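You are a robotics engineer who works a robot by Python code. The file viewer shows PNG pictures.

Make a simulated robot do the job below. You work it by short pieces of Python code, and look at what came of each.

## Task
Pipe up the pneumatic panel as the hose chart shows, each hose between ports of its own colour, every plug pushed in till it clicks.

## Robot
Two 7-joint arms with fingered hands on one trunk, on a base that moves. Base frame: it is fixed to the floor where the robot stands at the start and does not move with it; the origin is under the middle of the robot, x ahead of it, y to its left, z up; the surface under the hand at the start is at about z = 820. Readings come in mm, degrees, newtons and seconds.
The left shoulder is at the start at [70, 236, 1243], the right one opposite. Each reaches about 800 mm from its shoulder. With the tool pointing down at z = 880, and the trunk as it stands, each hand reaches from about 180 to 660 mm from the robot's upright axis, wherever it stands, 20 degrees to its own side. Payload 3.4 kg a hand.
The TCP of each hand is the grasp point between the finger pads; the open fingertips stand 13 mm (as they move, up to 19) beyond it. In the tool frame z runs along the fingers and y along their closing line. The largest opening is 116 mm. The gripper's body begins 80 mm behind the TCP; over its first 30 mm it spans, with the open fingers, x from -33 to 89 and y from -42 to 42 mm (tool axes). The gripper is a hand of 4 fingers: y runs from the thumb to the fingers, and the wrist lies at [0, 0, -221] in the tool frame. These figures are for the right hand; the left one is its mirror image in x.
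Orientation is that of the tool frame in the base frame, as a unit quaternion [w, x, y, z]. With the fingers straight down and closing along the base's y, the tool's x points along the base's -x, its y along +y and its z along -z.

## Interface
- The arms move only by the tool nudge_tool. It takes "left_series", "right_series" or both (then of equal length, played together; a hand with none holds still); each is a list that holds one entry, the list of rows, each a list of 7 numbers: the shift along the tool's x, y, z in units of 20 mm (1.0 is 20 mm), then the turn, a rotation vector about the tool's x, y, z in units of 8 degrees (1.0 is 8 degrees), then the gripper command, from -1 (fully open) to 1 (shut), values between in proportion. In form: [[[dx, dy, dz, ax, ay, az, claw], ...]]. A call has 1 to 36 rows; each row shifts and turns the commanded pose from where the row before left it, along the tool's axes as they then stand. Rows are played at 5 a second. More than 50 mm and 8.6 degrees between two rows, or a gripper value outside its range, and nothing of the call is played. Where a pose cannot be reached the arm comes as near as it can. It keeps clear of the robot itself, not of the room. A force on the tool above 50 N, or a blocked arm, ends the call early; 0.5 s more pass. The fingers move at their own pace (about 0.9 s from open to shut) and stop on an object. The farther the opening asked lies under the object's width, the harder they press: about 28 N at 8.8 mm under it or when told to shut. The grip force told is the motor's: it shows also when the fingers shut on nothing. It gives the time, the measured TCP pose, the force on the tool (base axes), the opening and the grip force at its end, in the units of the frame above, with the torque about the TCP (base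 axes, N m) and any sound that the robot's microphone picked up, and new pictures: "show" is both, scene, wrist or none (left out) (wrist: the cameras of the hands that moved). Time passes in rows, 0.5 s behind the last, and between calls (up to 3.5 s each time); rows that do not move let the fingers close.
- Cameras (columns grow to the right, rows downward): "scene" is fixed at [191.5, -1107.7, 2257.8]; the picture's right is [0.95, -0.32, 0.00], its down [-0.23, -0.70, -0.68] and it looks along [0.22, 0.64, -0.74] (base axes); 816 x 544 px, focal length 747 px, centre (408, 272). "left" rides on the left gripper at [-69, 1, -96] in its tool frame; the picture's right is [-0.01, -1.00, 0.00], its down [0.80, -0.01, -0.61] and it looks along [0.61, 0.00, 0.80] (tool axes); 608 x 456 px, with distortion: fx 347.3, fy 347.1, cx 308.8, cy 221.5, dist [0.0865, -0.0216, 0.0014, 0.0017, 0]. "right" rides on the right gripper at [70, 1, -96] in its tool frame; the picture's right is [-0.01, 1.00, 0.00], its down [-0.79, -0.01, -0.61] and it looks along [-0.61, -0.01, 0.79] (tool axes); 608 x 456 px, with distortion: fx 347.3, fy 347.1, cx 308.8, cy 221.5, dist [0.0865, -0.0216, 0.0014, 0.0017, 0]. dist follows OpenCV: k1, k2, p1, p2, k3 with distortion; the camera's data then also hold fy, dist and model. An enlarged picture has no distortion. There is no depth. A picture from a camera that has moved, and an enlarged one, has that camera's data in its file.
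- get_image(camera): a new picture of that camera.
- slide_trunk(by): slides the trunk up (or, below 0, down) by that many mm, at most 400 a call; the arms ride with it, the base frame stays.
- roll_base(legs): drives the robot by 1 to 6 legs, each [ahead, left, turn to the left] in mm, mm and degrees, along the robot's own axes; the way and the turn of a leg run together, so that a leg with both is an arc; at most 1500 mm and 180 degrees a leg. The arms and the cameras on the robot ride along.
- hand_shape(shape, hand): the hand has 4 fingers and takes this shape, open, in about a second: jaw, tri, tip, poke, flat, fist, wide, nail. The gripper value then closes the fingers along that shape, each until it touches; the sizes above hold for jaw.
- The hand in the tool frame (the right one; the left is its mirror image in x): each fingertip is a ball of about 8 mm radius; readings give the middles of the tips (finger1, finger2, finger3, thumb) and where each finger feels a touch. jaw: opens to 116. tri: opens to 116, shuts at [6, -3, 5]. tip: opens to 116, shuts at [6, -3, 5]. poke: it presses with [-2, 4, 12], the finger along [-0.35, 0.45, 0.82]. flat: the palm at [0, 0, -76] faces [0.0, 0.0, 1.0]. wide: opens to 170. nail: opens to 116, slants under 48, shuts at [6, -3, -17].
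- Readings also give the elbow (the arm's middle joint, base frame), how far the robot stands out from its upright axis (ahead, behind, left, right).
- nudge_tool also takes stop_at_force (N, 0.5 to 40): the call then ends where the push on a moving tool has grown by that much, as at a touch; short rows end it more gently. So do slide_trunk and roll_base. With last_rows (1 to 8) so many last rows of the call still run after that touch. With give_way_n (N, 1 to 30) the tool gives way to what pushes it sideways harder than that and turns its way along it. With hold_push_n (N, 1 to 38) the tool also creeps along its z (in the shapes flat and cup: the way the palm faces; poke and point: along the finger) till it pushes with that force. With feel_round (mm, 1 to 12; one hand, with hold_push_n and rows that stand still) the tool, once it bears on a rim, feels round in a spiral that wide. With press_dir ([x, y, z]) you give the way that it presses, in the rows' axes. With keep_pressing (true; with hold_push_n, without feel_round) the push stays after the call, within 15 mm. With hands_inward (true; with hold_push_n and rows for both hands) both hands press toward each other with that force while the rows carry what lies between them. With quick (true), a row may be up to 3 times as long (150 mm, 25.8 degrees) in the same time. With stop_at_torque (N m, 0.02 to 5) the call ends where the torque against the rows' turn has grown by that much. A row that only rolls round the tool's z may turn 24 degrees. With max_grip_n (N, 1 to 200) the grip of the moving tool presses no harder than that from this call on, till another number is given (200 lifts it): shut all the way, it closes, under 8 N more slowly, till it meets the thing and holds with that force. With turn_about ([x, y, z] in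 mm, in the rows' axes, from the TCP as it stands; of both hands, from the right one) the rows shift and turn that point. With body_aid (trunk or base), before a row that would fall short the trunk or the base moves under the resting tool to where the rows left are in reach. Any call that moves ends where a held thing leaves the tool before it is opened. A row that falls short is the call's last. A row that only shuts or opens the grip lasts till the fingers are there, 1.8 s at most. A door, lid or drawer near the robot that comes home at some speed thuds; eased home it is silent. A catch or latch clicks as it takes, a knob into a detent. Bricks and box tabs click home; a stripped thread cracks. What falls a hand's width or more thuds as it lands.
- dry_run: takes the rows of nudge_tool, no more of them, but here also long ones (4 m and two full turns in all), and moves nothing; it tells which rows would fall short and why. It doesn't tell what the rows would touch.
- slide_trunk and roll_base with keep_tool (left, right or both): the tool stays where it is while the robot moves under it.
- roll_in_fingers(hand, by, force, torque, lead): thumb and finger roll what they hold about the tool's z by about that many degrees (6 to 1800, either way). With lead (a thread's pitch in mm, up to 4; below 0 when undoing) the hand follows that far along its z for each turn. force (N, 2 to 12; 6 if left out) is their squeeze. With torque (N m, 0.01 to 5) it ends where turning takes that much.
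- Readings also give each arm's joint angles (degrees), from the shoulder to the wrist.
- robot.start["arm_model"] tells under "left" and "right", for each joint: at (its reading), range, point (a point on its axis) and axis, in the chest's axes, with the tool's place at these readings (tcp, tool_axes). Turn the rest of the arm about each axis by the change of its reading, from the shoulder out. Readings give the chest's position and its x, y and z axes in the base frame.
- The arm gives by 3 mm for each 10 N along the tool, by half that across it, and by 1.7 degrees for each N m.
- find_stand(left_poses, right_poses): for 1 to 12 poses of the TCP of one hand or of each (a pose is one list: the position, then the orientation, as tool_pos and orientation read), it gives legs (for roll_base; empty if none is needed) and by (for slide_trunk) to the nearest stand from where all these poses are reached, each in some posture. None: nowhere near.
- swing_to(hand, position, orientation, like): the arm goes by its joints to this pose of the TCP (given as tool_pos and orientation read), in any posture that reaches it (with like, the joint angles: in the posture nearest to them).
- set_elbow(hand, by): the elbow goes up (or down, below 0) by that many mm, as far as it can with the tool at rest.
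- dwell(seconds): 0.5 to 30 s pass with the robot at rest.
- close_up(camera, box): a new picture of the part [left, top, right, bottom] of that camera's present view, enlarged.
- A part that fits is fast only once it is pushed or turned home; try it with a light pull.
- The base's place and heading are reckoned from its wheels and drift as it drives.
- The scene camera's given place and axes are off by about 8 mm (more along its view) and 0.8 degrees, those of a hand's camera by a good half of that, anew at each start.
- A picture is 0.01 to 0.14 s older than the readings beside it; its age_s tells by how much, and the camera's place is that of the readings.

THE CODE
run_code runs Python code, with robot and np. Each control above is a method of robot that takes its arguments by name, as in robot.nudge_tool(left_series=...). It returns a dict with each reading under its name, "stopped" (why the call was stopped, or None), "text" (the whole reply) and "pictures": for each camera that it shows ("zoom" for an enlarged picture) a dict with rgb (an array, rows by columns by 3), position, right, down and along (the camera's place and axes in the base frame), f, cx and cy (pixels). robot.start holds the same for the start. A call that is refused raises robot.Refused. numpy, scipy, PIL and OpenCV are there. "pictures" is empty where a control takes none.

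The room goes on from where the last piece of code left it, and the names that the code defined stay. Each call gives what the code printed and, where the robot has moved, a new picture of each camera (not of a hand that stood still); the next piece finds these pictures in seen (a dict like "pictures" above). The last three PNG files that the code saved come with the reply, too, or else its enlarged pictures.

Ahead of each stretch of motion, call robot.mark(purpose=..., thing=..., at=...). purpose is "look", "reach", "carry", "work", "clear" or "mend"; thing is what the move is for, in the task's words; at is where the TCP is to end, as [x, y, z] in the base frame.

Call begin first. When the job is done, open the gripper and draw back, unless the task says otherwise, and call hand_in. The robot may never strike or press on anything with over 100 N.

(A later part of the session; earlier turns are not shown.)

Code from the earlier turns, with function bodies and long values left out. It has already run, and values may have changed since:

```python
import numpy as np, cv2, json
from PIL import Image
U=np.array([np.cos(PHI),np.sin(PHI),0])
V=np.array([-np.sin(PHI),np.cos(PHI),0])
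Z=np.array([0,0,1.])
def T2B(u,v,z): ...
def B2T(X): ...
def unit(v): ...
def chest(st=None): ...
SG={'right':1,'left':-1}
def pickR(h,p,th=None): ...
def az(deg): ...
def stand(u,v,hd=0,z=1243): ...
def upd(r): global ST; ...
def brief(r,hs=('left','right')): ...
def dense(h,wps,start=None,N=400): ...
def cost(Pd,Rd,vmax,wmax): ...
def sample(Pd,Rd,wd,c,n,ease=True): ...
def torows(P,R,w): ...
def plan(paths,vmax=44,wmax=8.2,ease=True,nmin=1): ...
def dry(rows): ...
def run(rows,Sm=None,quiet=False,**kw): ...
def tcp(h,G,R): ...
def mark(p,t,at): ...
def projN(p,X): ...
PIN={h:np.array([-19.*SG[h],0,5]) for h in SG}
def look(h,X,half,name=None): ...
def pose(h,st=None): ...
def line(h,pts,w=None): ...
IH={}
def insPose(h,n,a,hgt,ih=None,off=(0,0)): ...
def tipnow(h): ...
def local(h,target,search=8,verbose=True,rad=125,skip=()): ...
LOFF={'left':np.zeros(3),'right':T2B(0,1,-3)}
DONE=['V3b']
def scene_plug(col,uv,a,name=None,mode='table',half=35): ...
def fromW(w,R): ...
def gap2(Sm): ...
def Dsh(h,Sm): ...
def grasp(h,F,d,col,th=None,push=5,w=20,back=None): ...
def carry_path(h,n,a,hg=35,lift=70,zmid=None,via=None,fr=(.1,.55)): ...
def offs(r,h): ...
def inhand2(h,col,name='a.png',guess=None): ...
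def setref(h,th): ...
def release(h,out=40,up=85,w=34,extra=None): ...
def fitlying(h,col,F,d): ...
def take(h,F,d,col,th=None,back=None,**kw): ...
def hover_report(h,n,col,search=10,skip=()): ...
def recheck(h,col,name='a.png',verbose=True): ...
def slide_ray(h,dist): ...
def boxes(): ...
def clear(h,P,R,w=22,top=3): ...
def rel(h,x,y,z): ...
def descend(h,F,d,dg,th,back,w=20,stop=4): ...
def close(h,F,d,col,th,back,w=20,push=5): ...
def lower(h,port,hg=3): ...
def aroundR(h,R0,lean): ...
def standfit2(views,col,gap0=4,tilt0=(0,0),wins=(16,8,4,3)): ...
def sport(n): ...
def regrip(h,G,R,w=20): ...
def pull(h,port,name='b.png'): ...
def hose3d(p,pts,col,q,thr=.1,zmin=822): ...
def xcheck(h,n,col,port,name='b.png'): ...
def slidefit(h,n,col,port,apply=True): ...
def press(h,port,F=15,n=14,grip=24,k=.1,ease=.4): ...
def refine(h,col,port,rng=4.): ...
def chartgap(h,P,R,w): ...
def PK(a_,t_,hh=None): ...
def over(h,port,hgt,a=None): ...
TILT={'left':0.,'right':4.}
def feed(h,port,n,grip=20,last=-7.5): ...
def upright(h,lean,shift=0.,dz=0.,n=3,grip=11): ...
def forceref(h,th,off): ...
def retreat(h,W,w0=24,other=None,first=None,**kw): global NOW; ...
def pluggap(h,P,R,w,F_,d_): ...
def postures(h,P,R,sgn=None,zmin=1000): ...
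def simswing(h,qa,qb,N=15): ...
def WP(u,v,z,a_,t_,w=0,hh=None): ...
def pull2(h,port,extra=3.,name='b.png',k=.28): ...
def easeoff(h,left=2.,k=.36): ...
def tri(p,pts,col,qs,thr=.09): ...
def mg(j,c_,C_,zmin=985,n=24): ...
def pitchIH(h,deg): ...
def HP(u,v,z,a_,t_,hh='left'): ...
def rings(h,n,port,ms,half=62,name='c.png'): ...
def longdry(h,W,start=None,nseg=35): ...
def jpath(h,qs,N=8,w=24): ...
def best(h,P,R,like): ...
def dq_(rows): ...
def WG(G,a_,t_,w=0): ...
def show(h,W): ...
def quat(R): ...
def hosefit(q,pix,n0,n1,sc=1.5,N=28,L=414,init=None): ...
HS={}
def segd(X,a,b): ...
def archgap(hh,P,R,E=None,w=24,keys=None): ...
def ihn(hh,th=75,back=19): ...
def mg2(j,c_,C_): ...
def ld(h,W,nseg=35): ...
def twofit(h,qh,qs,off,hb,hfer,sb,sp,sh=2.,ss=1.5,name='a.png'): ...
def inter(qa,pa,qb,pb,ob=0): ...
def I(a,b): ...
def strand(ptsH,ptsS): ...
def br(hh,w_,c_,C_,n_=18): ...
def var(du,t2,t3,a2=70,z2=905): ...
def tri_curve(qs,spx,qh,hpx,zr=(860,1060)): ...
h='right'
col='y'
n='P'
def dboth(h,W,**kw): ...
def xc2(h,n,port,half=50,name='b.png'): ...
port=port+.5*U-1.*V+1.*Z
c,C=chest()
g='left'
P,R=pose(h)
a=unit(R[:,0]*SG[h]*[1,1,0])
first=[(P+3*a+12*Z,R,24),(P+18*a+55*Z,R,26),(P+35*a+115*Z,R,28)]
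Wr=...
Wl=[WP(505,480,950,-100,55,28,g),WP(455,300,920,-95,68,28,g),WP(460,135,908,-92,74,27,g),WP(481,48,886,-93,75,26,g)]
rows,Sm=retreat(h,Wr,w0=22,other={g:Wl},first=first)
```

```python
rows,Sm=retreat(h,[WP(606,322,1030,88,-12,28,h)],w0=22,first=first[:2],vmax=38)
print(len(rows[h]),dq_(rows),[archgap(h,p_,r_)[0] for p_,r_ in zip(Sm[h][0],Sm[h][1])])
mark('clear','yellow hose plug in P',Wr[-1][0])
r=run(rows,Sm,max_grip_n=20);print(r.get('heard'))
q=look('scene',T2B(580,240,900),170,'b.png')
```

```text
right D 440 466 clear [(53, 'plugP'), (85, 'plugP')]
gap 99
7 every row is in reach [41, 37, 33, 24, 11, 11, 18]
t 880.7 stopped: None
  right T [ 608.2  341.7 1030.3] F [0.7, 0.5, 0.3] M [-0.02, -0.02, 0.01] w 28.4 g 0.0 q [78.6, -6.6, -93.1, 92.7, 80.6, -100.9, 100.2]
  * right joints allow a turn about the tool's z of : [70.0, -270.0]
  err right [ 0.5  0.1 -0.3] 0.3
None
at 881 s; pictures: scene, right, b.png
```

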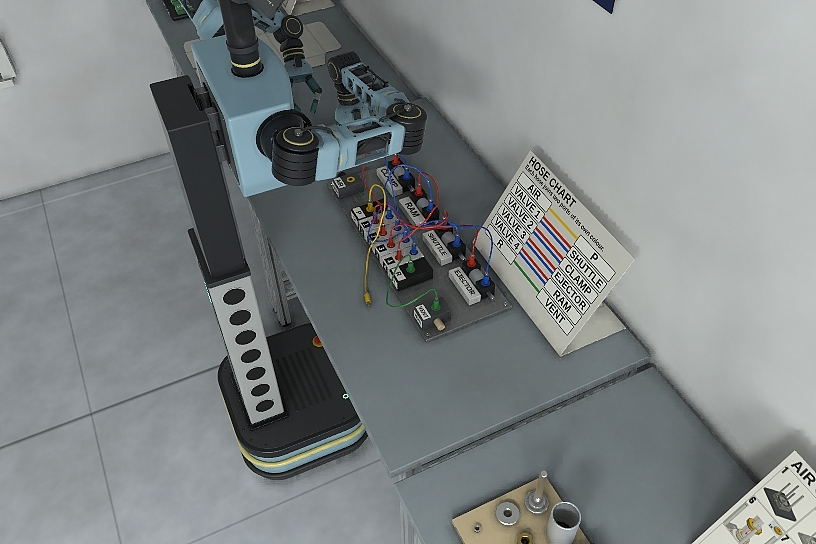

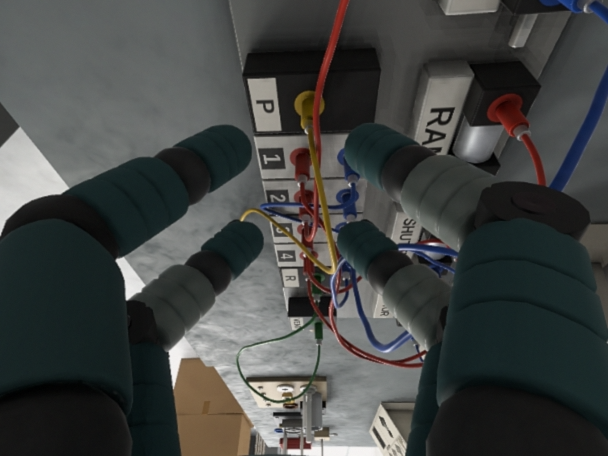

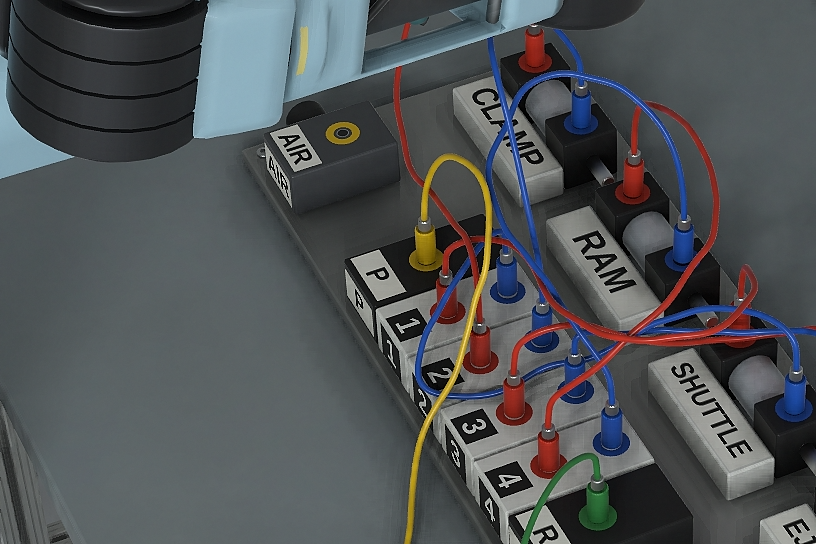

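```python
Wr=[WP(612,270,1082,84,-8,28,h),WP(665,130,1102,65,0,28,h),WP(660,-60,1090,45,5,28,h),WP(600,-230,1040,25,10,28,h),WP(540,-320,990,15,15,28,h)]
rows,Sm=plan({h:Wr,g:Wl},vmax=44);NOW={k:pose(k) for k in SG}
t_=dq_(rows);print(len(rows[h]),t_,gap2(Sm),[archgap(h,p_,r_)[0] for p_,r_ in zip(Sm[h][0],Sm[h][1])][:12])
if 'every row' in t_ and min(gap2(Sm))>50:
    mark('reach','yellow hose second plug',Sm[g][0][-1])
    r=run(rows,Sm);print(r.get('heard'))
    h='left'
    F,d=fitlying(h,col,T2B(477.6,11.3,826),az(-105.5))
```

```text
19 every row is in reach [112, 130, 158, 201, 240, 260, 281, 298, 314, 327, 338, 346, 348, 344, 338, 331, 324, 316, 309, 306] [18, 19, 26, 26, 42, 55, 73, 82, 85, 94, 108, 133]
t 885.8 stopped: None
  right T [ 557.9 -318.   998.1] F [-0.1, -0.2, -0.1] M [0.01, 0.01, 0.01] w 28.5 g 0.0 q [72.9, 118.3, -98.8, 103.6, 102.6, -52.7, 52.1]
  left T [482.6  46.2 910.1] F [0.4, 0.0, 0.2] M [0.0, 0.01, 0.0] w 27.5 g 0.0 q [26.7, 16.0, -97.2, 92.6, 138.3, -0.6, -22.7]
  * left joints allow a turn about the tool's z of : [360.0, -220.0]
  * right joints allow a turn about the tool's z of : [120.0, -220.0]
  err right [ 3.9 -0.6 -1.3] 0.1
  err left [ 0.3 -2.9  4.2] 0.3
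None
  table [476.8   7.1 826. ] -105.7 (89, 32)
  free5 [476.9   7.6 826.8] -105.9 pitch 1.2 (91, 35)
  free  [476.9   7.7 826.9] -105.8 (90, 34)
at 886 s; pictures: scene, right, left, a.png
```

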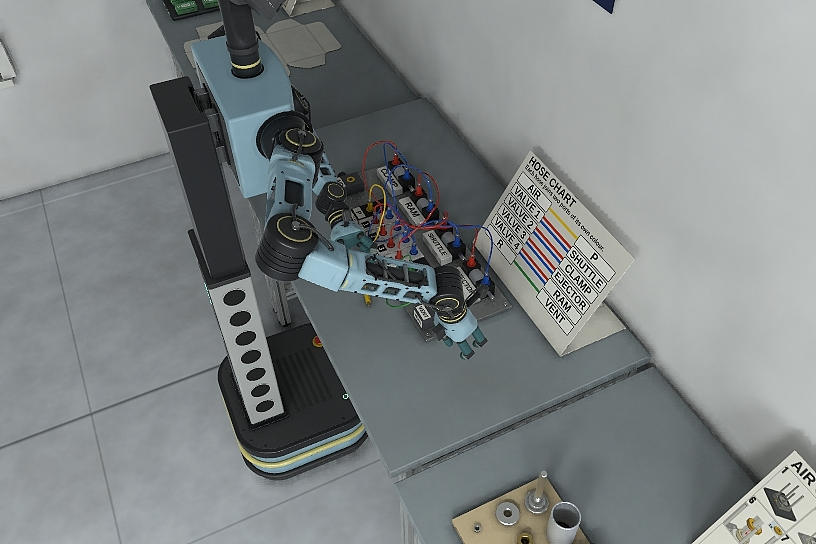

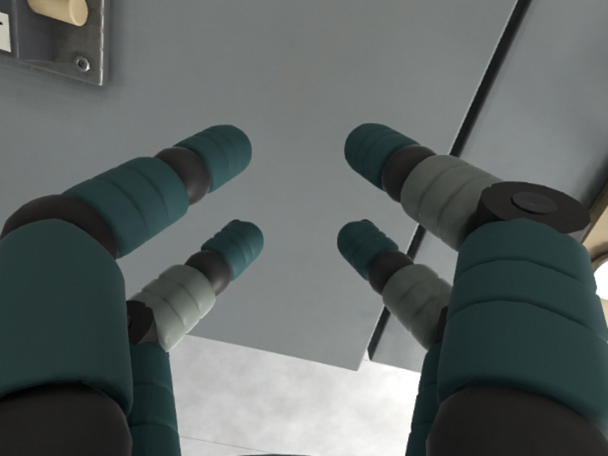

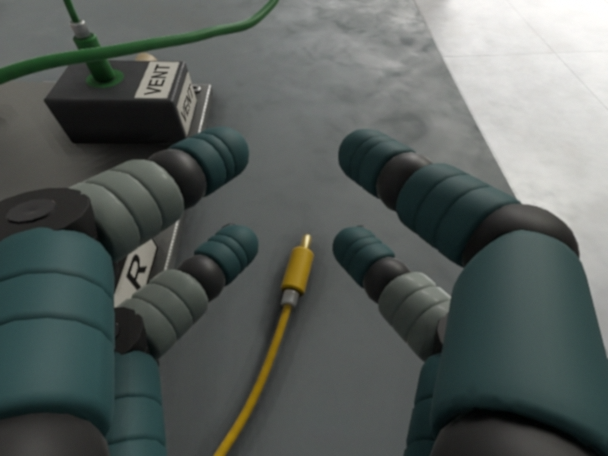

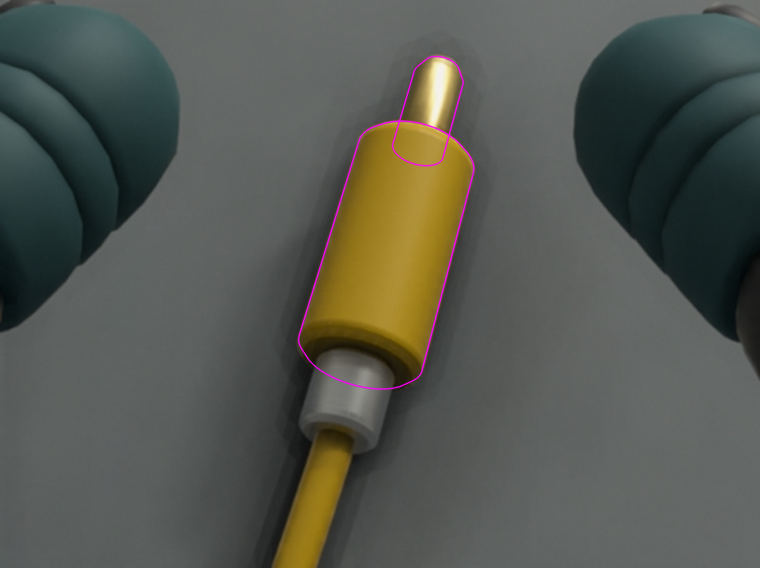

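```python
th=np.radians(75);dg=az(-96);back=18
G=F-back*unit([d[0],d[1],0]);G[2]=F[2]+2.7
Rp=pickR(h,dg,th);T0=tcp(h,G,Rp);print(clear(h,T0,Rp,22))
rows,Sm=line(h,[(T0+40*Z-8*d,Rp,26),(T0+20*Z-3*d,Rp,24),(T0+9*Z-d,Rp,23),(T0+3*Z,Rp,22),(T0,Rp,22)])
if dry(rows):
    r=run(rows,quiet=True,stop_at_force=4)
    P,R=pose(h);print('  pinch err',B2T(P+R@PIN[h]-G),r[h+'_ft_force'],r[h+'_torque'],r['stopped'],r.get(h+'_touch'),r[h+'_joint angles'],r.get('heard'))
    F2,d2=fitlying(h,col,F,d)
```

```text
[(9, 'plate', 6), (12, 'valves', 6), (39, 'plugV1r', 52)]
5 rows; every row is in reach
  pinch err [ 2.   1.3 -0.6] [0.5, -0.1, -0.3] [0.0, 0.0, 0.03] None None [15.3, 6.3, -84.9, 70.4, 135.1, -18.1, -32.9] None
  table [479.1   8.  826.7] -105.7 (88, 30)
  free5 [478.9   6.9 825.5] -105.9 pitch 1.5 (88, 31)
  free  [478.9   6.9 825.5] -105.7 (88, 29)
at 889 s; pictures: scene, left, a.png
```

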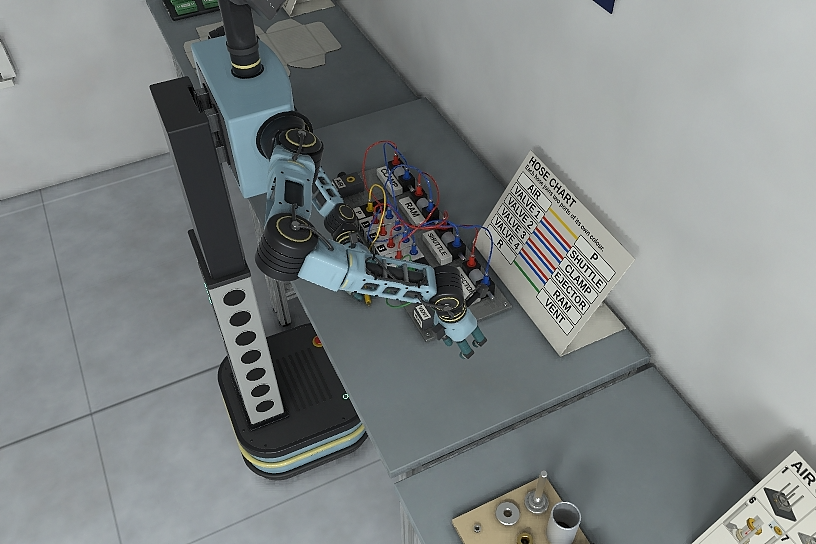

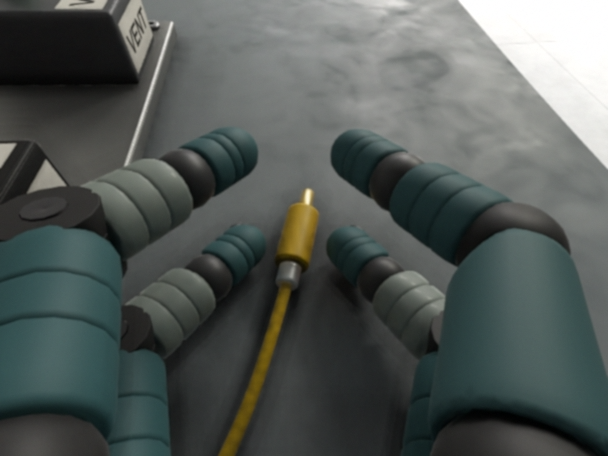

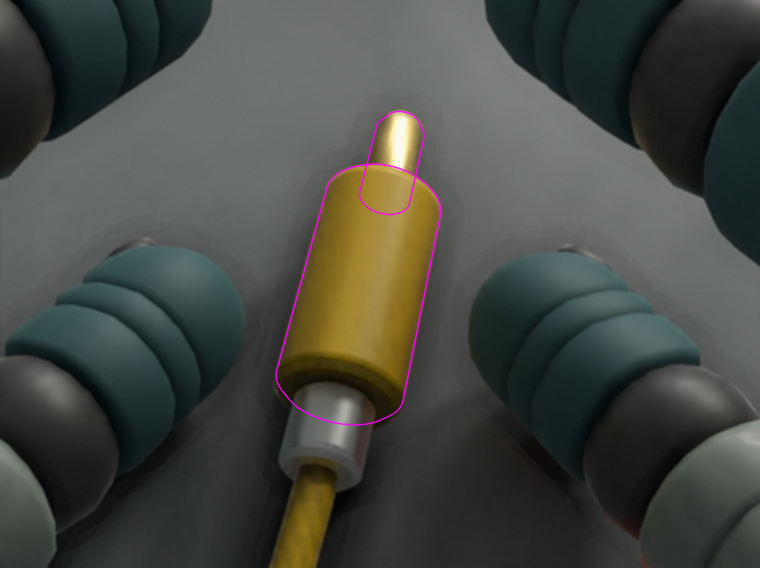

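```python
F2[2]=826.5
r=close(h,F2,d2,col,th,18.5,w=20,push=6)
print(IH[h])
n='AIR';c,C=chest()
qs=look('scene',T2B(600,330,920),130,'b.png')
```

```text
t 891.2 stopped: None
  left T [482.8  26.  846. ] F [0.2, 0.2, 3.8] M [0.0, 0.0, -0.01] w 0.0 g 11.6 q [15.0, 6.0, -84.6, 69.7, 134.7, -18.3, -33.2]
  * left_mean force : [0.08, 0.76, 5.09]
  * left_touch : [None, [20.7, 8.1, 6.0], [19.1, -6.9, 5.1], None]
  * right_mean force : [0.18, -0.06, 0.03]
  * left joints allow a turn about the tool's z of : [150.0, -220.0]
  touch offset -0.9 -> axis offset -2.6 (toward camera +), z 5.5, sep 11.4
  pinch [483.7  24.4 826.4] behind by lying fit 17.7, above axis -0.1 [[-18.8, 6.8, 3.8], [18.8, 12.0, 4.7], [19.2, -10.9, 5.3], [-19.6, -4.0, 4.4]]
in hand F [14.5 -2.  24. ] theta 76.9 yaw -6.1 pinch behind 19.6 off-axis [ 0.1 -0.1  0. ] (52, 20)
  ref [15.3 -2.  25.1] theta 76.0 offset -1.2 behind 20.6
(array([15.3, -2. , 25.1]), array([-0.2, -0.1,  1. ]))
at 891 s; pictures: scene, left, a.png, b.png
```

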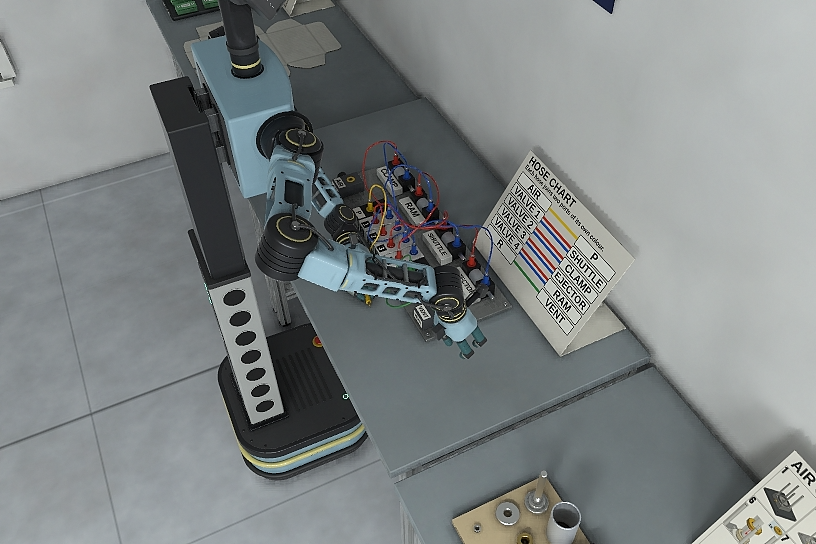

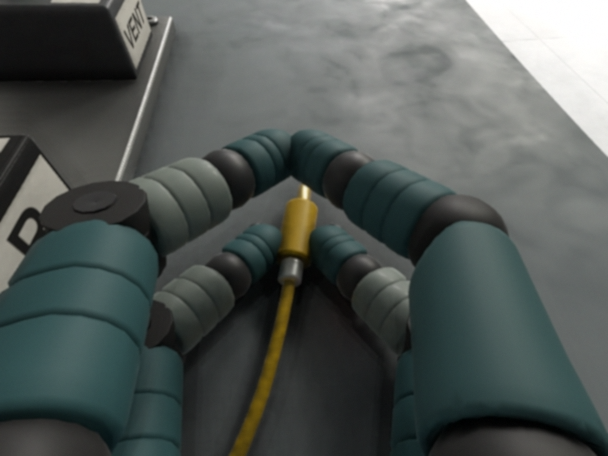

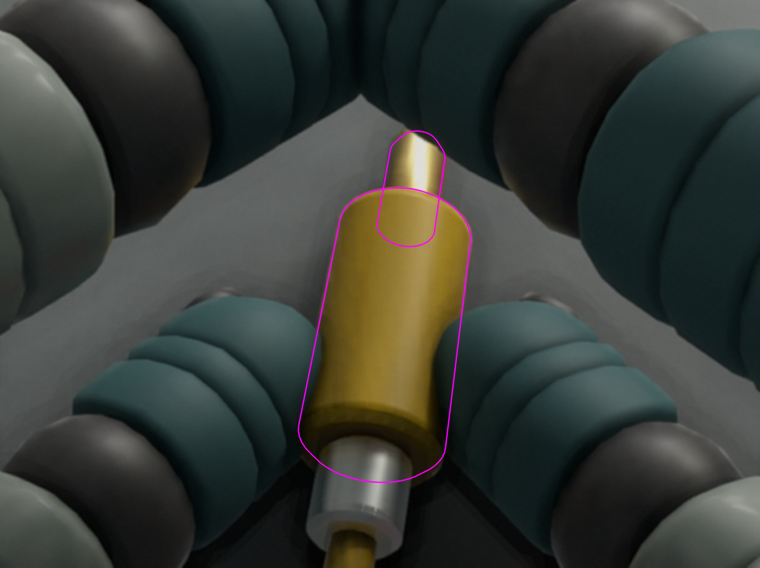

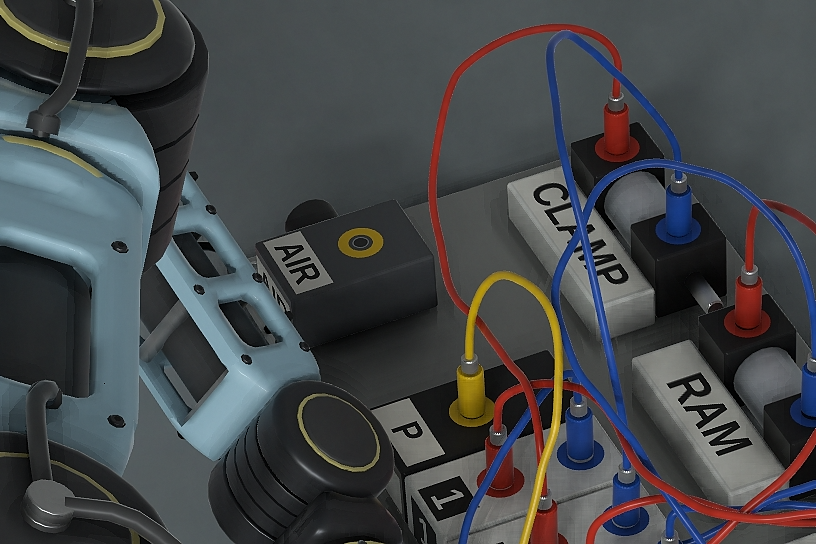

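```python
LOFF[h]=-1.5*U-3.5*V-2*Z;TILT[h]=0
mark('carry','yellow hose plug to port AIR',insPose(h,n,-155,35)[0])
for z_ in (1311,1380):
    c_,C_=stand(291,270,0,z_)
    print(z_,[mg2((h,*insPose(h,n,a_,hg)),c_,C_) for a_ in(-130,-155,-170) for hg in(35,-12)])
r=upd(robot.slide_trunk(by=65));brief(r,[h]);print(r.get('heard'))
c,C=chest()
for a_ in(-150,-165):
    Pi,Ri=insPose(h,n,a_,35);Pi=Pi+LOFF[h]
    Wc=[WP(478,110,925,-108,60,0,h),WP(480,225,945,-130,38,0,h),WP(505,335,955,a_+3,15,0,h),WP(555,405,955,a_,-4,0,h),(Pi,Ri,0)]
    rows,Sm=dboth(h,Wc,vmax=34);print(Dsh(h,Sm))
```

```text
1311 [8, 15, 3, 10, 2, 9]
1380 [18, 27, 14, 23, 13, 22]
t 892.6 stopped: None
  left T [482.   26.5 909.1] F [-0.4, -0.7, 0.8] M [0.0, -0.01, -0.02] w 0.0 g 12.2 q [14.9, 5.9, -84.4, 69.4, 134.3, -18.4, -33.0]
  * left_touch : [None, [19.7, 6.9, 4.6], [17.9, -5.2, 5.9], None]
None
16 every row is in reach || both: every row is in reach 276 509
[509, 489, 456, 426, 405, 387, 372, 359, 341, 324, 309, 293, 281, 276, 281, 292, 300]
17 every row is in reach || both: every row is in reach 273 509
[509, 489, 454, 425, 403, 384, 369, 357, 346, 336, 326, 315, 300, 282, 273, 275, 285, 293]
at 893 s; pictures: scene, right, left
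```

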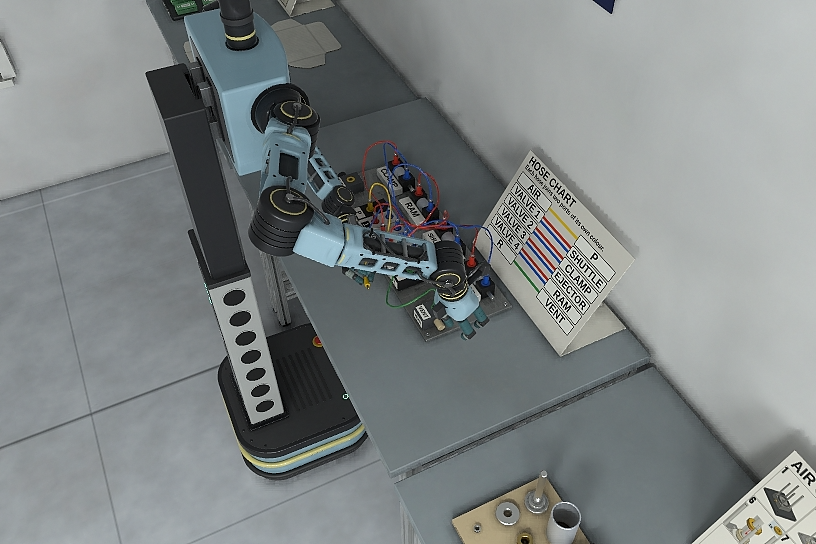

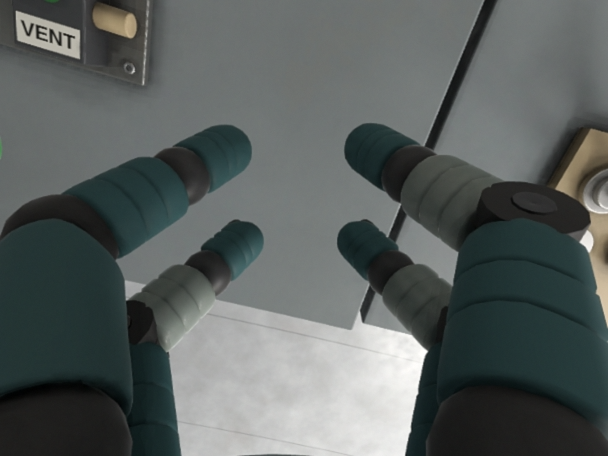

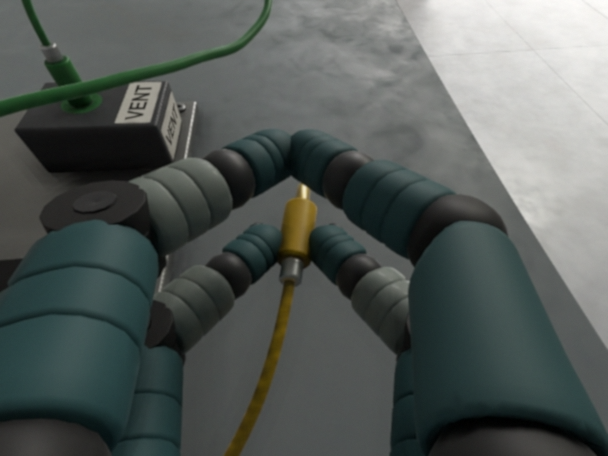

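```python
Wc=[WP(476,110,928,-108,60,0,h),WP(478,235,950,-132,35,0,h)]
rows,Sm=dboth(h,Wc,vmax=32)
r=run(rows,Sm,max_grip_n=14);offs(r,h);print(r.get('heard'))
qs=look('scene',T2B(570,270,950),150,'b.png')
```

```text
9 every row is in reach || both: every row is in reach 348 509
t 895.7 stopped: None
  left T [468.9 227.2 964.1] F [-0.1, 0.1, -0.3] M [0.03, 0.01, 0.01] w 0.0 g 14.0 q [32.5, 33.2, -84.3, 118.3, 63.1, -65.3, 36.4]
  * left_touch : [None, [18.6, 6.6, 4.8], [17.4, -5.9, 5.5], None]
  * left joints allow a turn about the tool's z of : [220.0, -180.0]
  err left [-1.4  0.4 -2.5] 0.5
  touch offset 1.0 -> axis offset 2.3 (toward camera +), z 5.2, sep 11.2
None
at 896 s; pictures: scene, left, b.png
```

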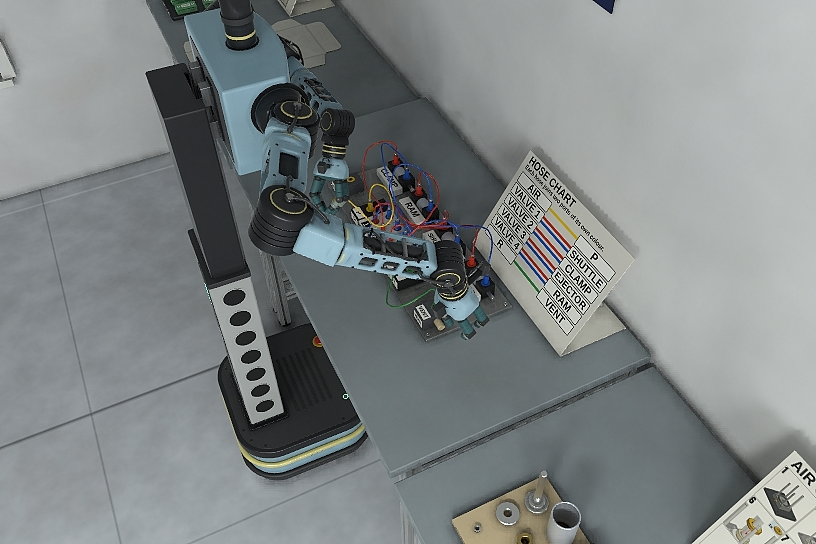

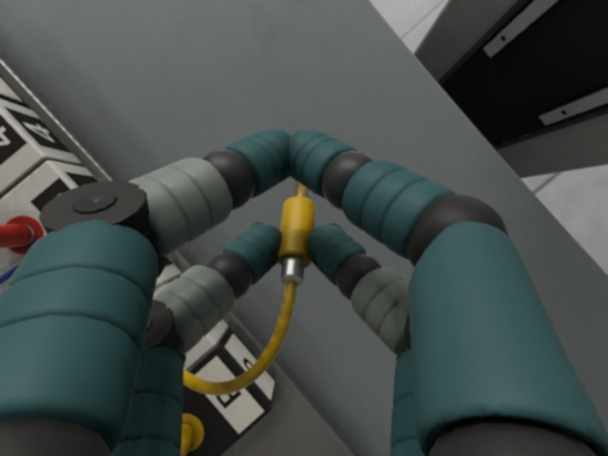

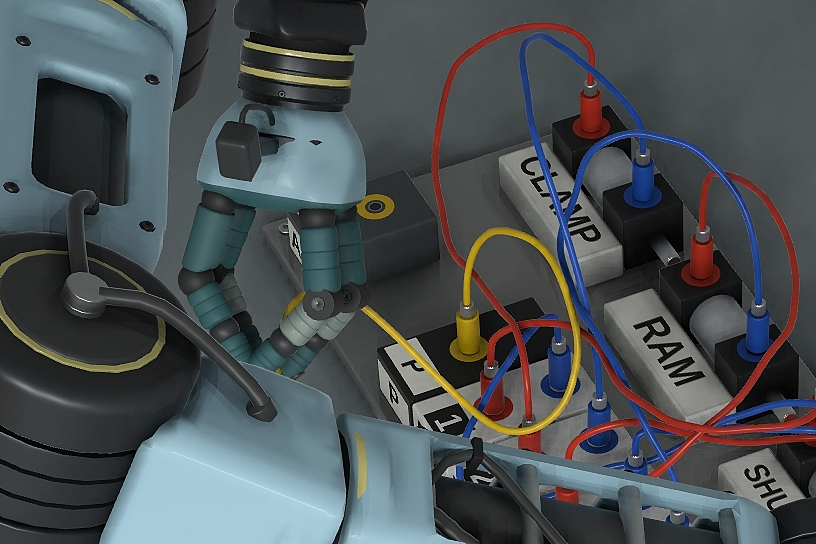

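```python
Wc=[WP(480,300,990,-143,30,0,h),WP(520,385,1000,-153,22,0,h)]
rows,Sm=dboth(h,Wc,vmax=28)
r=run(rows,Sm,max_grip_n=14);offs(r,h);print(r.get('heard'))
qs=look('scene',T2B(580,300,960),150,'b.png')
```

```text
8 every row is in reach || both: every row is in reach 279 349
t 897.9 stopped: None
  left T [ 506.7  380.  1014.7] F [0.0, 0.2, -0.2] M [0.0, 0.02, 0.03] w 0.0 g 14.0 q [43.6, 56.3, -80.8, 134.9, 72.7, -80.6, 14.1]
  * left_touch : [None, [19.2, 7.5, 5.0], [17.6, -6.1, 5.1], None]
  * left joints allow a turn about the tool's z of : [190.0, -160.0]
  err left [-0.6  0.9  1.3] 0.1
  touch offset 0.6 -> axis offset 1.5 (toward camera +), z 5.0, sep 11.2
None
at 898 s; pictures: scene, left, b.png
```

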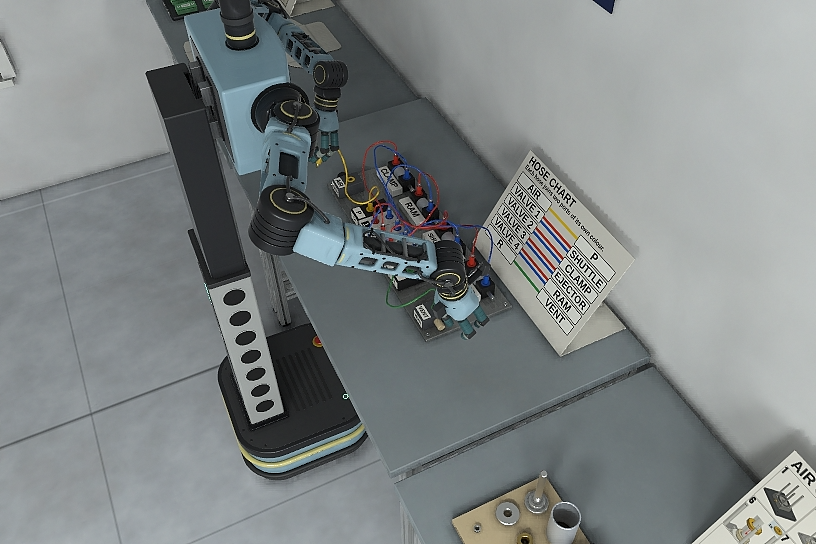

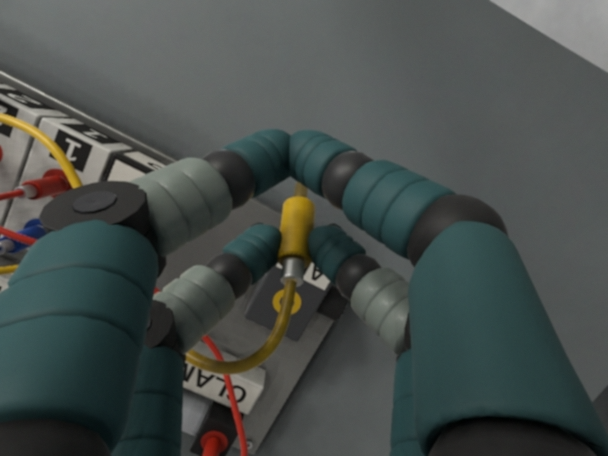

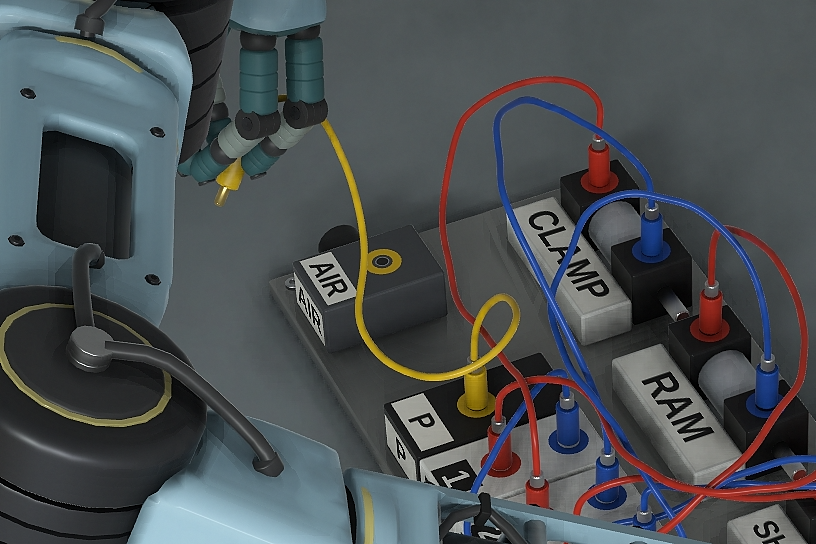

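```python
recheck(h,col,'a.png')
Pi,Ri=insPose(h,n,-165,34);Pi=Pi+LOFF[h]
Wc=[WP(572,412,972,-161,3,0,h),(Pi,Ri,0)]
rows,Sm=dboth(h,Wc,vmax=26);print([clear(h,p_,r_,10,1)[0][:2] for p_,r_ in zip(Sm[h][0],Sm[h][1])])
r=run(rows,Sm,max_grip_n=14);offs(r,h);print(r.get('heard'))
recheck(h,col,'c.png')
port=local(h,n,search=10,skip=tuple(DONE))
if port is not None:
    print('  port - tip',B2T(port-tipnow(h)[0]),'dir',B2T(tipnow(h)[1])*100);xc2(h,n,port,45)
```

```text
recheck: pitch -4.5 lateral 0.2 yaw 2.3 axial -0.0 54 23
7 every row is in reach || both: every row is in reach 279 295
[(132, 'AIR'), (124, 'AIR'), (110, 'AIR'), (99, 'AIR'), (86, 'AIR'), (66, 'AIR'), (52, 'AIR'), (44, 'AIR')]
t 900.6 stopped: None
  left T [588.  414.2 933.7] F [0.1, 0.1, 0.2] M [-0.01, 0.02, 0.0] w 0.0 g 13.8 q [40.0, 53.2, -98.0, 131.1, 15.5, -78.4, 17.3]
  * left_touch : [None, [19.0, 6.1, 5.2], [17.9, -5.0, 4.5], None]
  * left joints allow a turn about the tool's z of : [220.0, -230.0]
  err left [ 1.6 -0.9  0.6] 0.5
  touch offset 0.6 -> axis offset 1.1 (toward camera +), z 4.8, sep 11.2
None
  recheck: pitch -3.7 lateral 0.1 yaw 2.8 axial 0.0 55 23
  local shift [-0.6 -3.5 -2.6] rot [0. 0. 0.] [('AIR', 45, 0.1, 11.46)]
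  port - tip [ -0.9   0.6 -35.1] dir [   1.     0.3 -100. ]
Traceback (most recent call last):
  File "code505", line 9, in <module>
    print('  port - tip',B2T(port-tipnow(h)[0]),'dir',B2T(tipnow(h)[1])*100);xc2(h,n,port,45)
                                                                             ~~~^^^^^^^^^^^^^
  File "code491", line 5, in xc2
    tip,d_=tipnow(h);sp_=sport(n);off=sp_-port;qs=look('scene',(tip+off+sp_)/2+12*Z,half)
                         ~~~~~^^^
  File "code104", line 24, in sport
    o,d=ray(fix(s,'scene'),*proj(s,T2B(*SP[n])));SPORT[n]=o+d*(PP[n][2]-o[2])/d[2]
            ~~~^^^^^^^^^^^
  File "code19", line 16, in fix
    q=dict(p);M=camM(p);d=CAL[cam];q['position']=p['position']+M@d[:3];M=M@rv(np.radians(d[3:]))
ValueError: dictionary update sequence element #0 has length 3; 2 is required
at 901 s; pictures: scene, left, a.png, c.png
```

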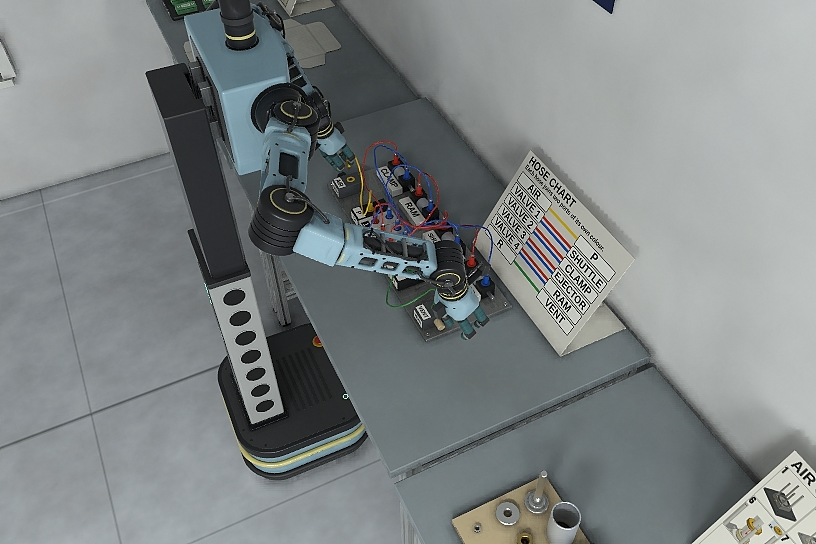

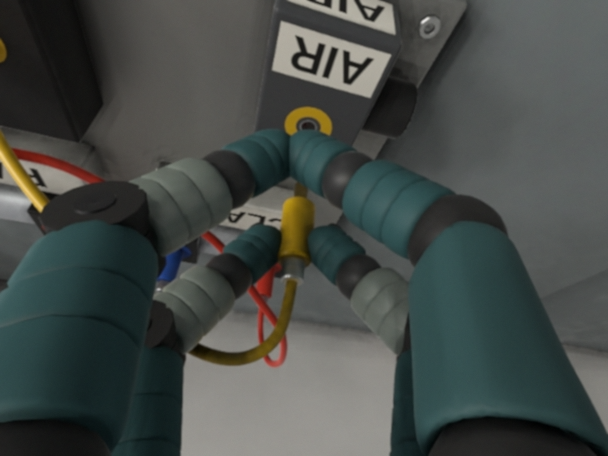

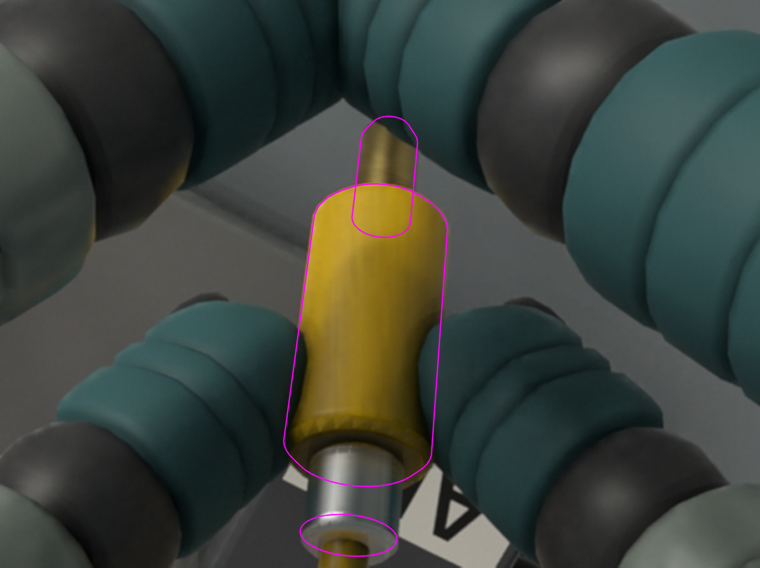

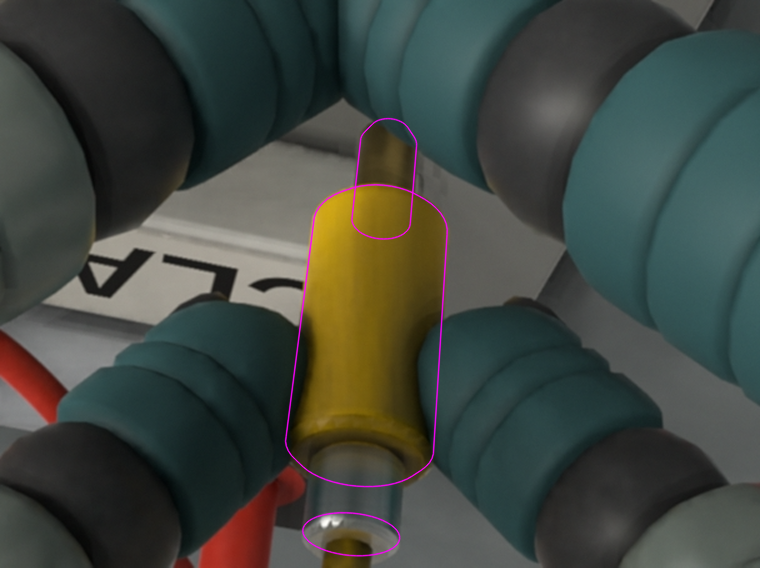

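```python
s=robot.get_image(camera='scene')['pictures']['scene']
xc2(h,n,port,42)
Ft,dt=IH[h];print(Ft,dt,'theta',np.degrees(np.arctan2(dt[2],dt[0]*SG[h])),'yaw',np.degrees(np.arcsin(dt[1])),'behind',(Ft-PIN[h])@dt)
qs=look('scene',T2B(600,320,930),130,'c.png')
```

```text
[14.  -1.  24.9] [-0.3 -0.1  1. ] theta 72.29033462953144 yaw -3.3923859040552813 behind 20.497557785121078
at 901 s; pictures: b.png, c.png
```

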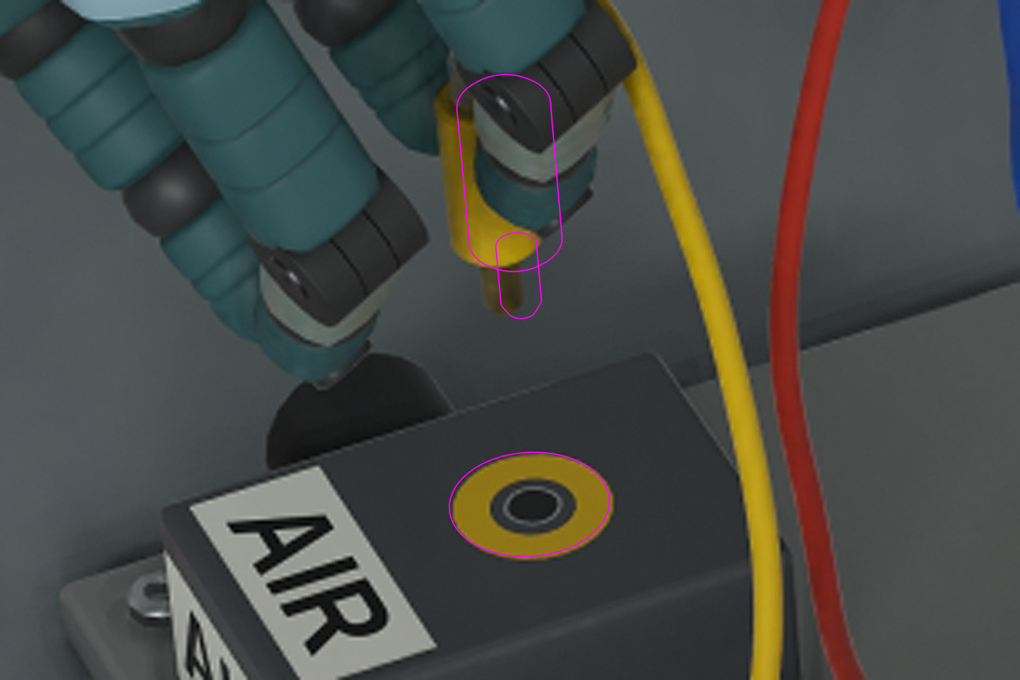

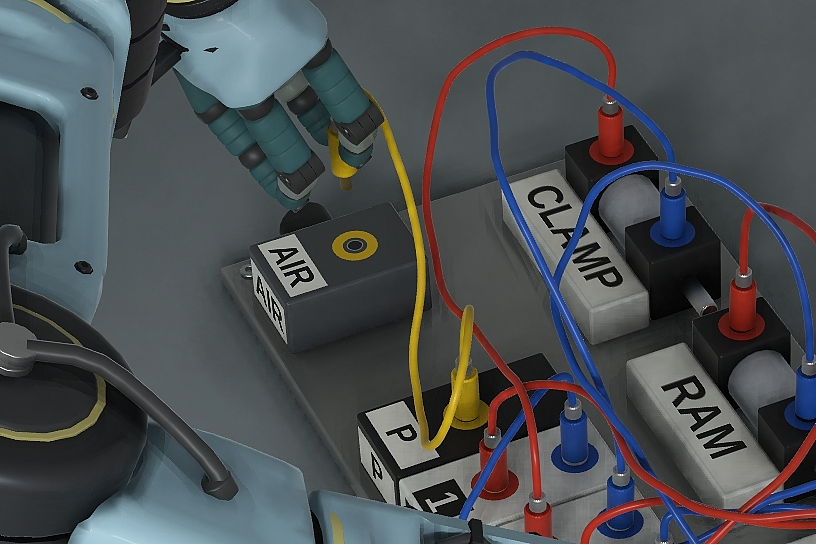

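```python
slide_ray(h,-3.6);TILT[h]=4
P,R=over(h,port,7);print(clear(h,P,R,10))
r=lower(h,port,7);print(r.get('heard'),r.get(h+'_touch'))
xcheck(h,n,col,port)
```

```text
[(17, 'AIR', 27), (31, 'airknob', 27), (58, 'plate', 27)]
  err left [-1.5  1.1 -0.7] 0.4
  port - tip [ 1.3 -1.  -6.3] [0.0, -1.5, -0.2]
None [None, [19.9, 6.8, 4.5], [17.6, -6.5, 5.3], None]
at 902 s; pictures: scene, left, b.png, a.png
```

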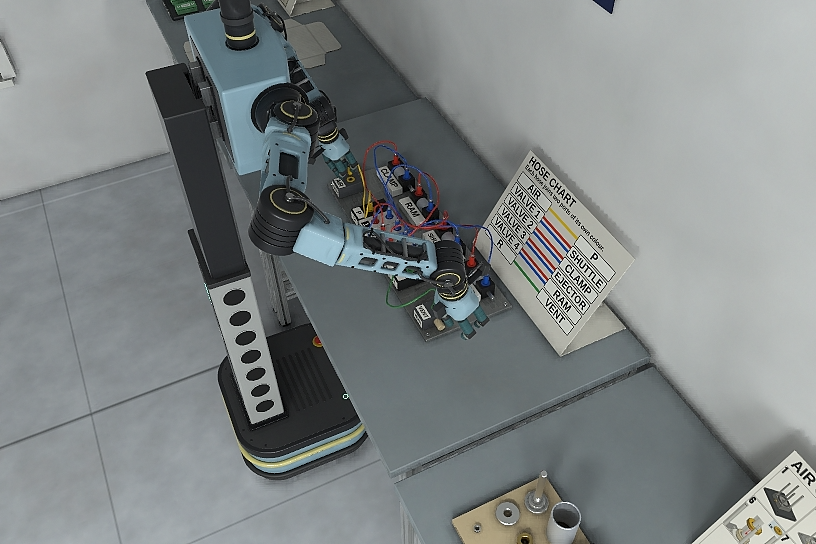

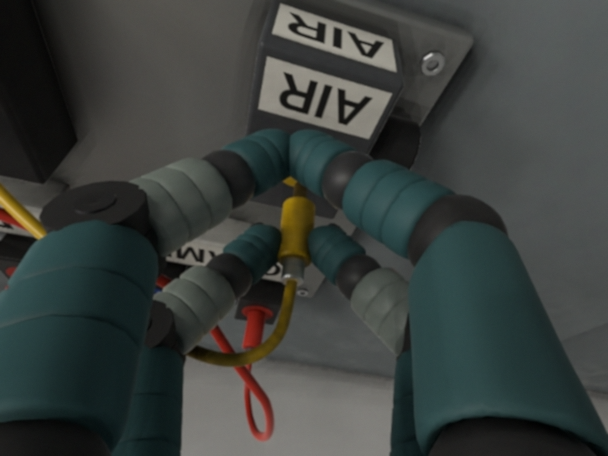

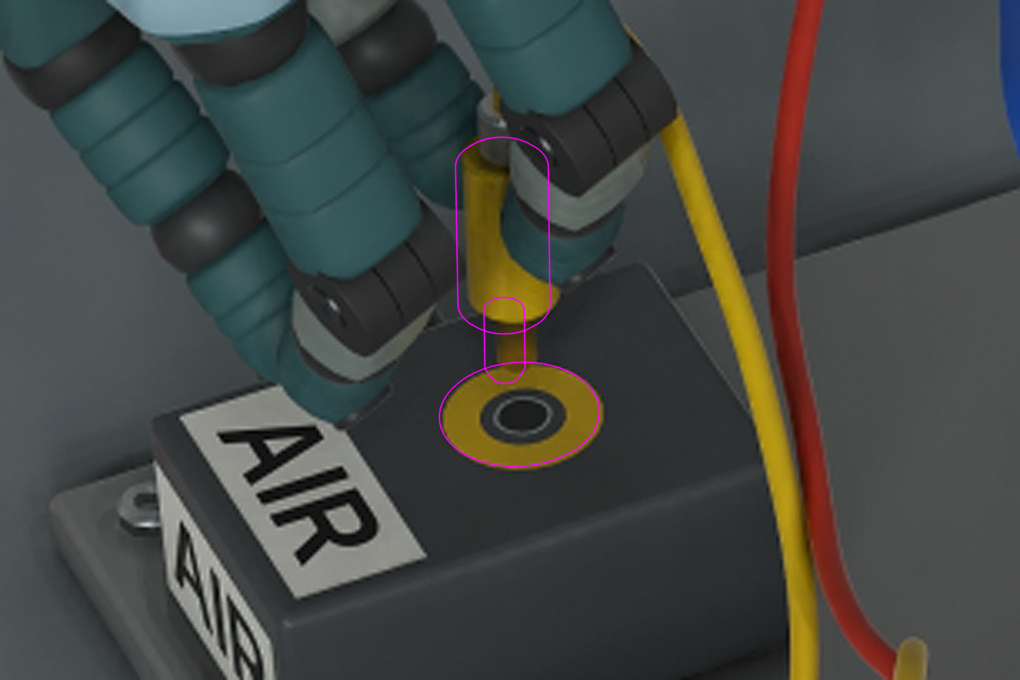

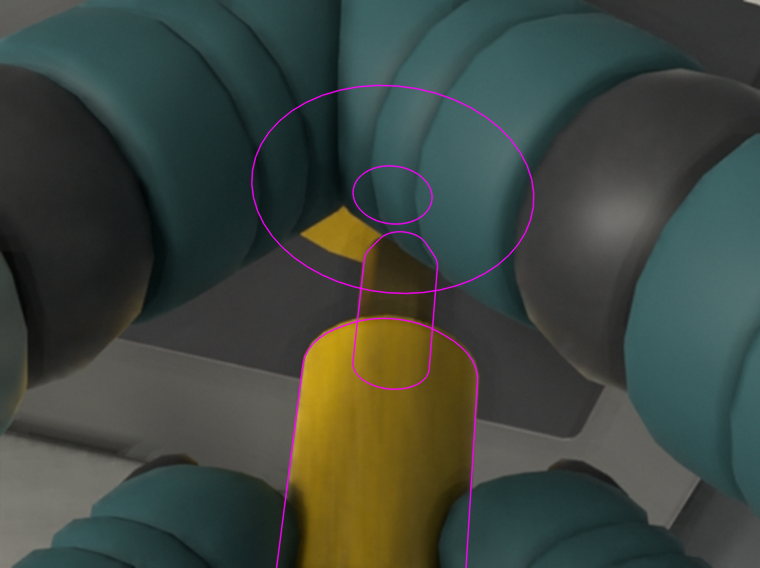

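```python
def rect(q,cen,half=45,res=.1):
    g_=np.arange(-half,half,res);GU,GV=np.meshgrid(g_,g_,indexing='ij')
    X=cen+GU[...,None]*U+GV[...,None]*V;x,y=projN(q,X.reshape(-1,3))
    return cv2.remap(q['rgb'],x.reshape(GU.shape).astype(np.float32),y.reshape(GU.shape).astype(np.float32),cv2.INTER_LINEAR),g_
sp_=sport(n);qs=look('scene',sp_-18*U,32);qh=look(h,port-30*U,34)
A,g_=rect(qs,sp_-15*U);B,_=rect(qh,port-15*U)
Image.fromarray(np.hstack([A,B])).save('a.png')
```

```text
at 902 s; pictures: a.png
```

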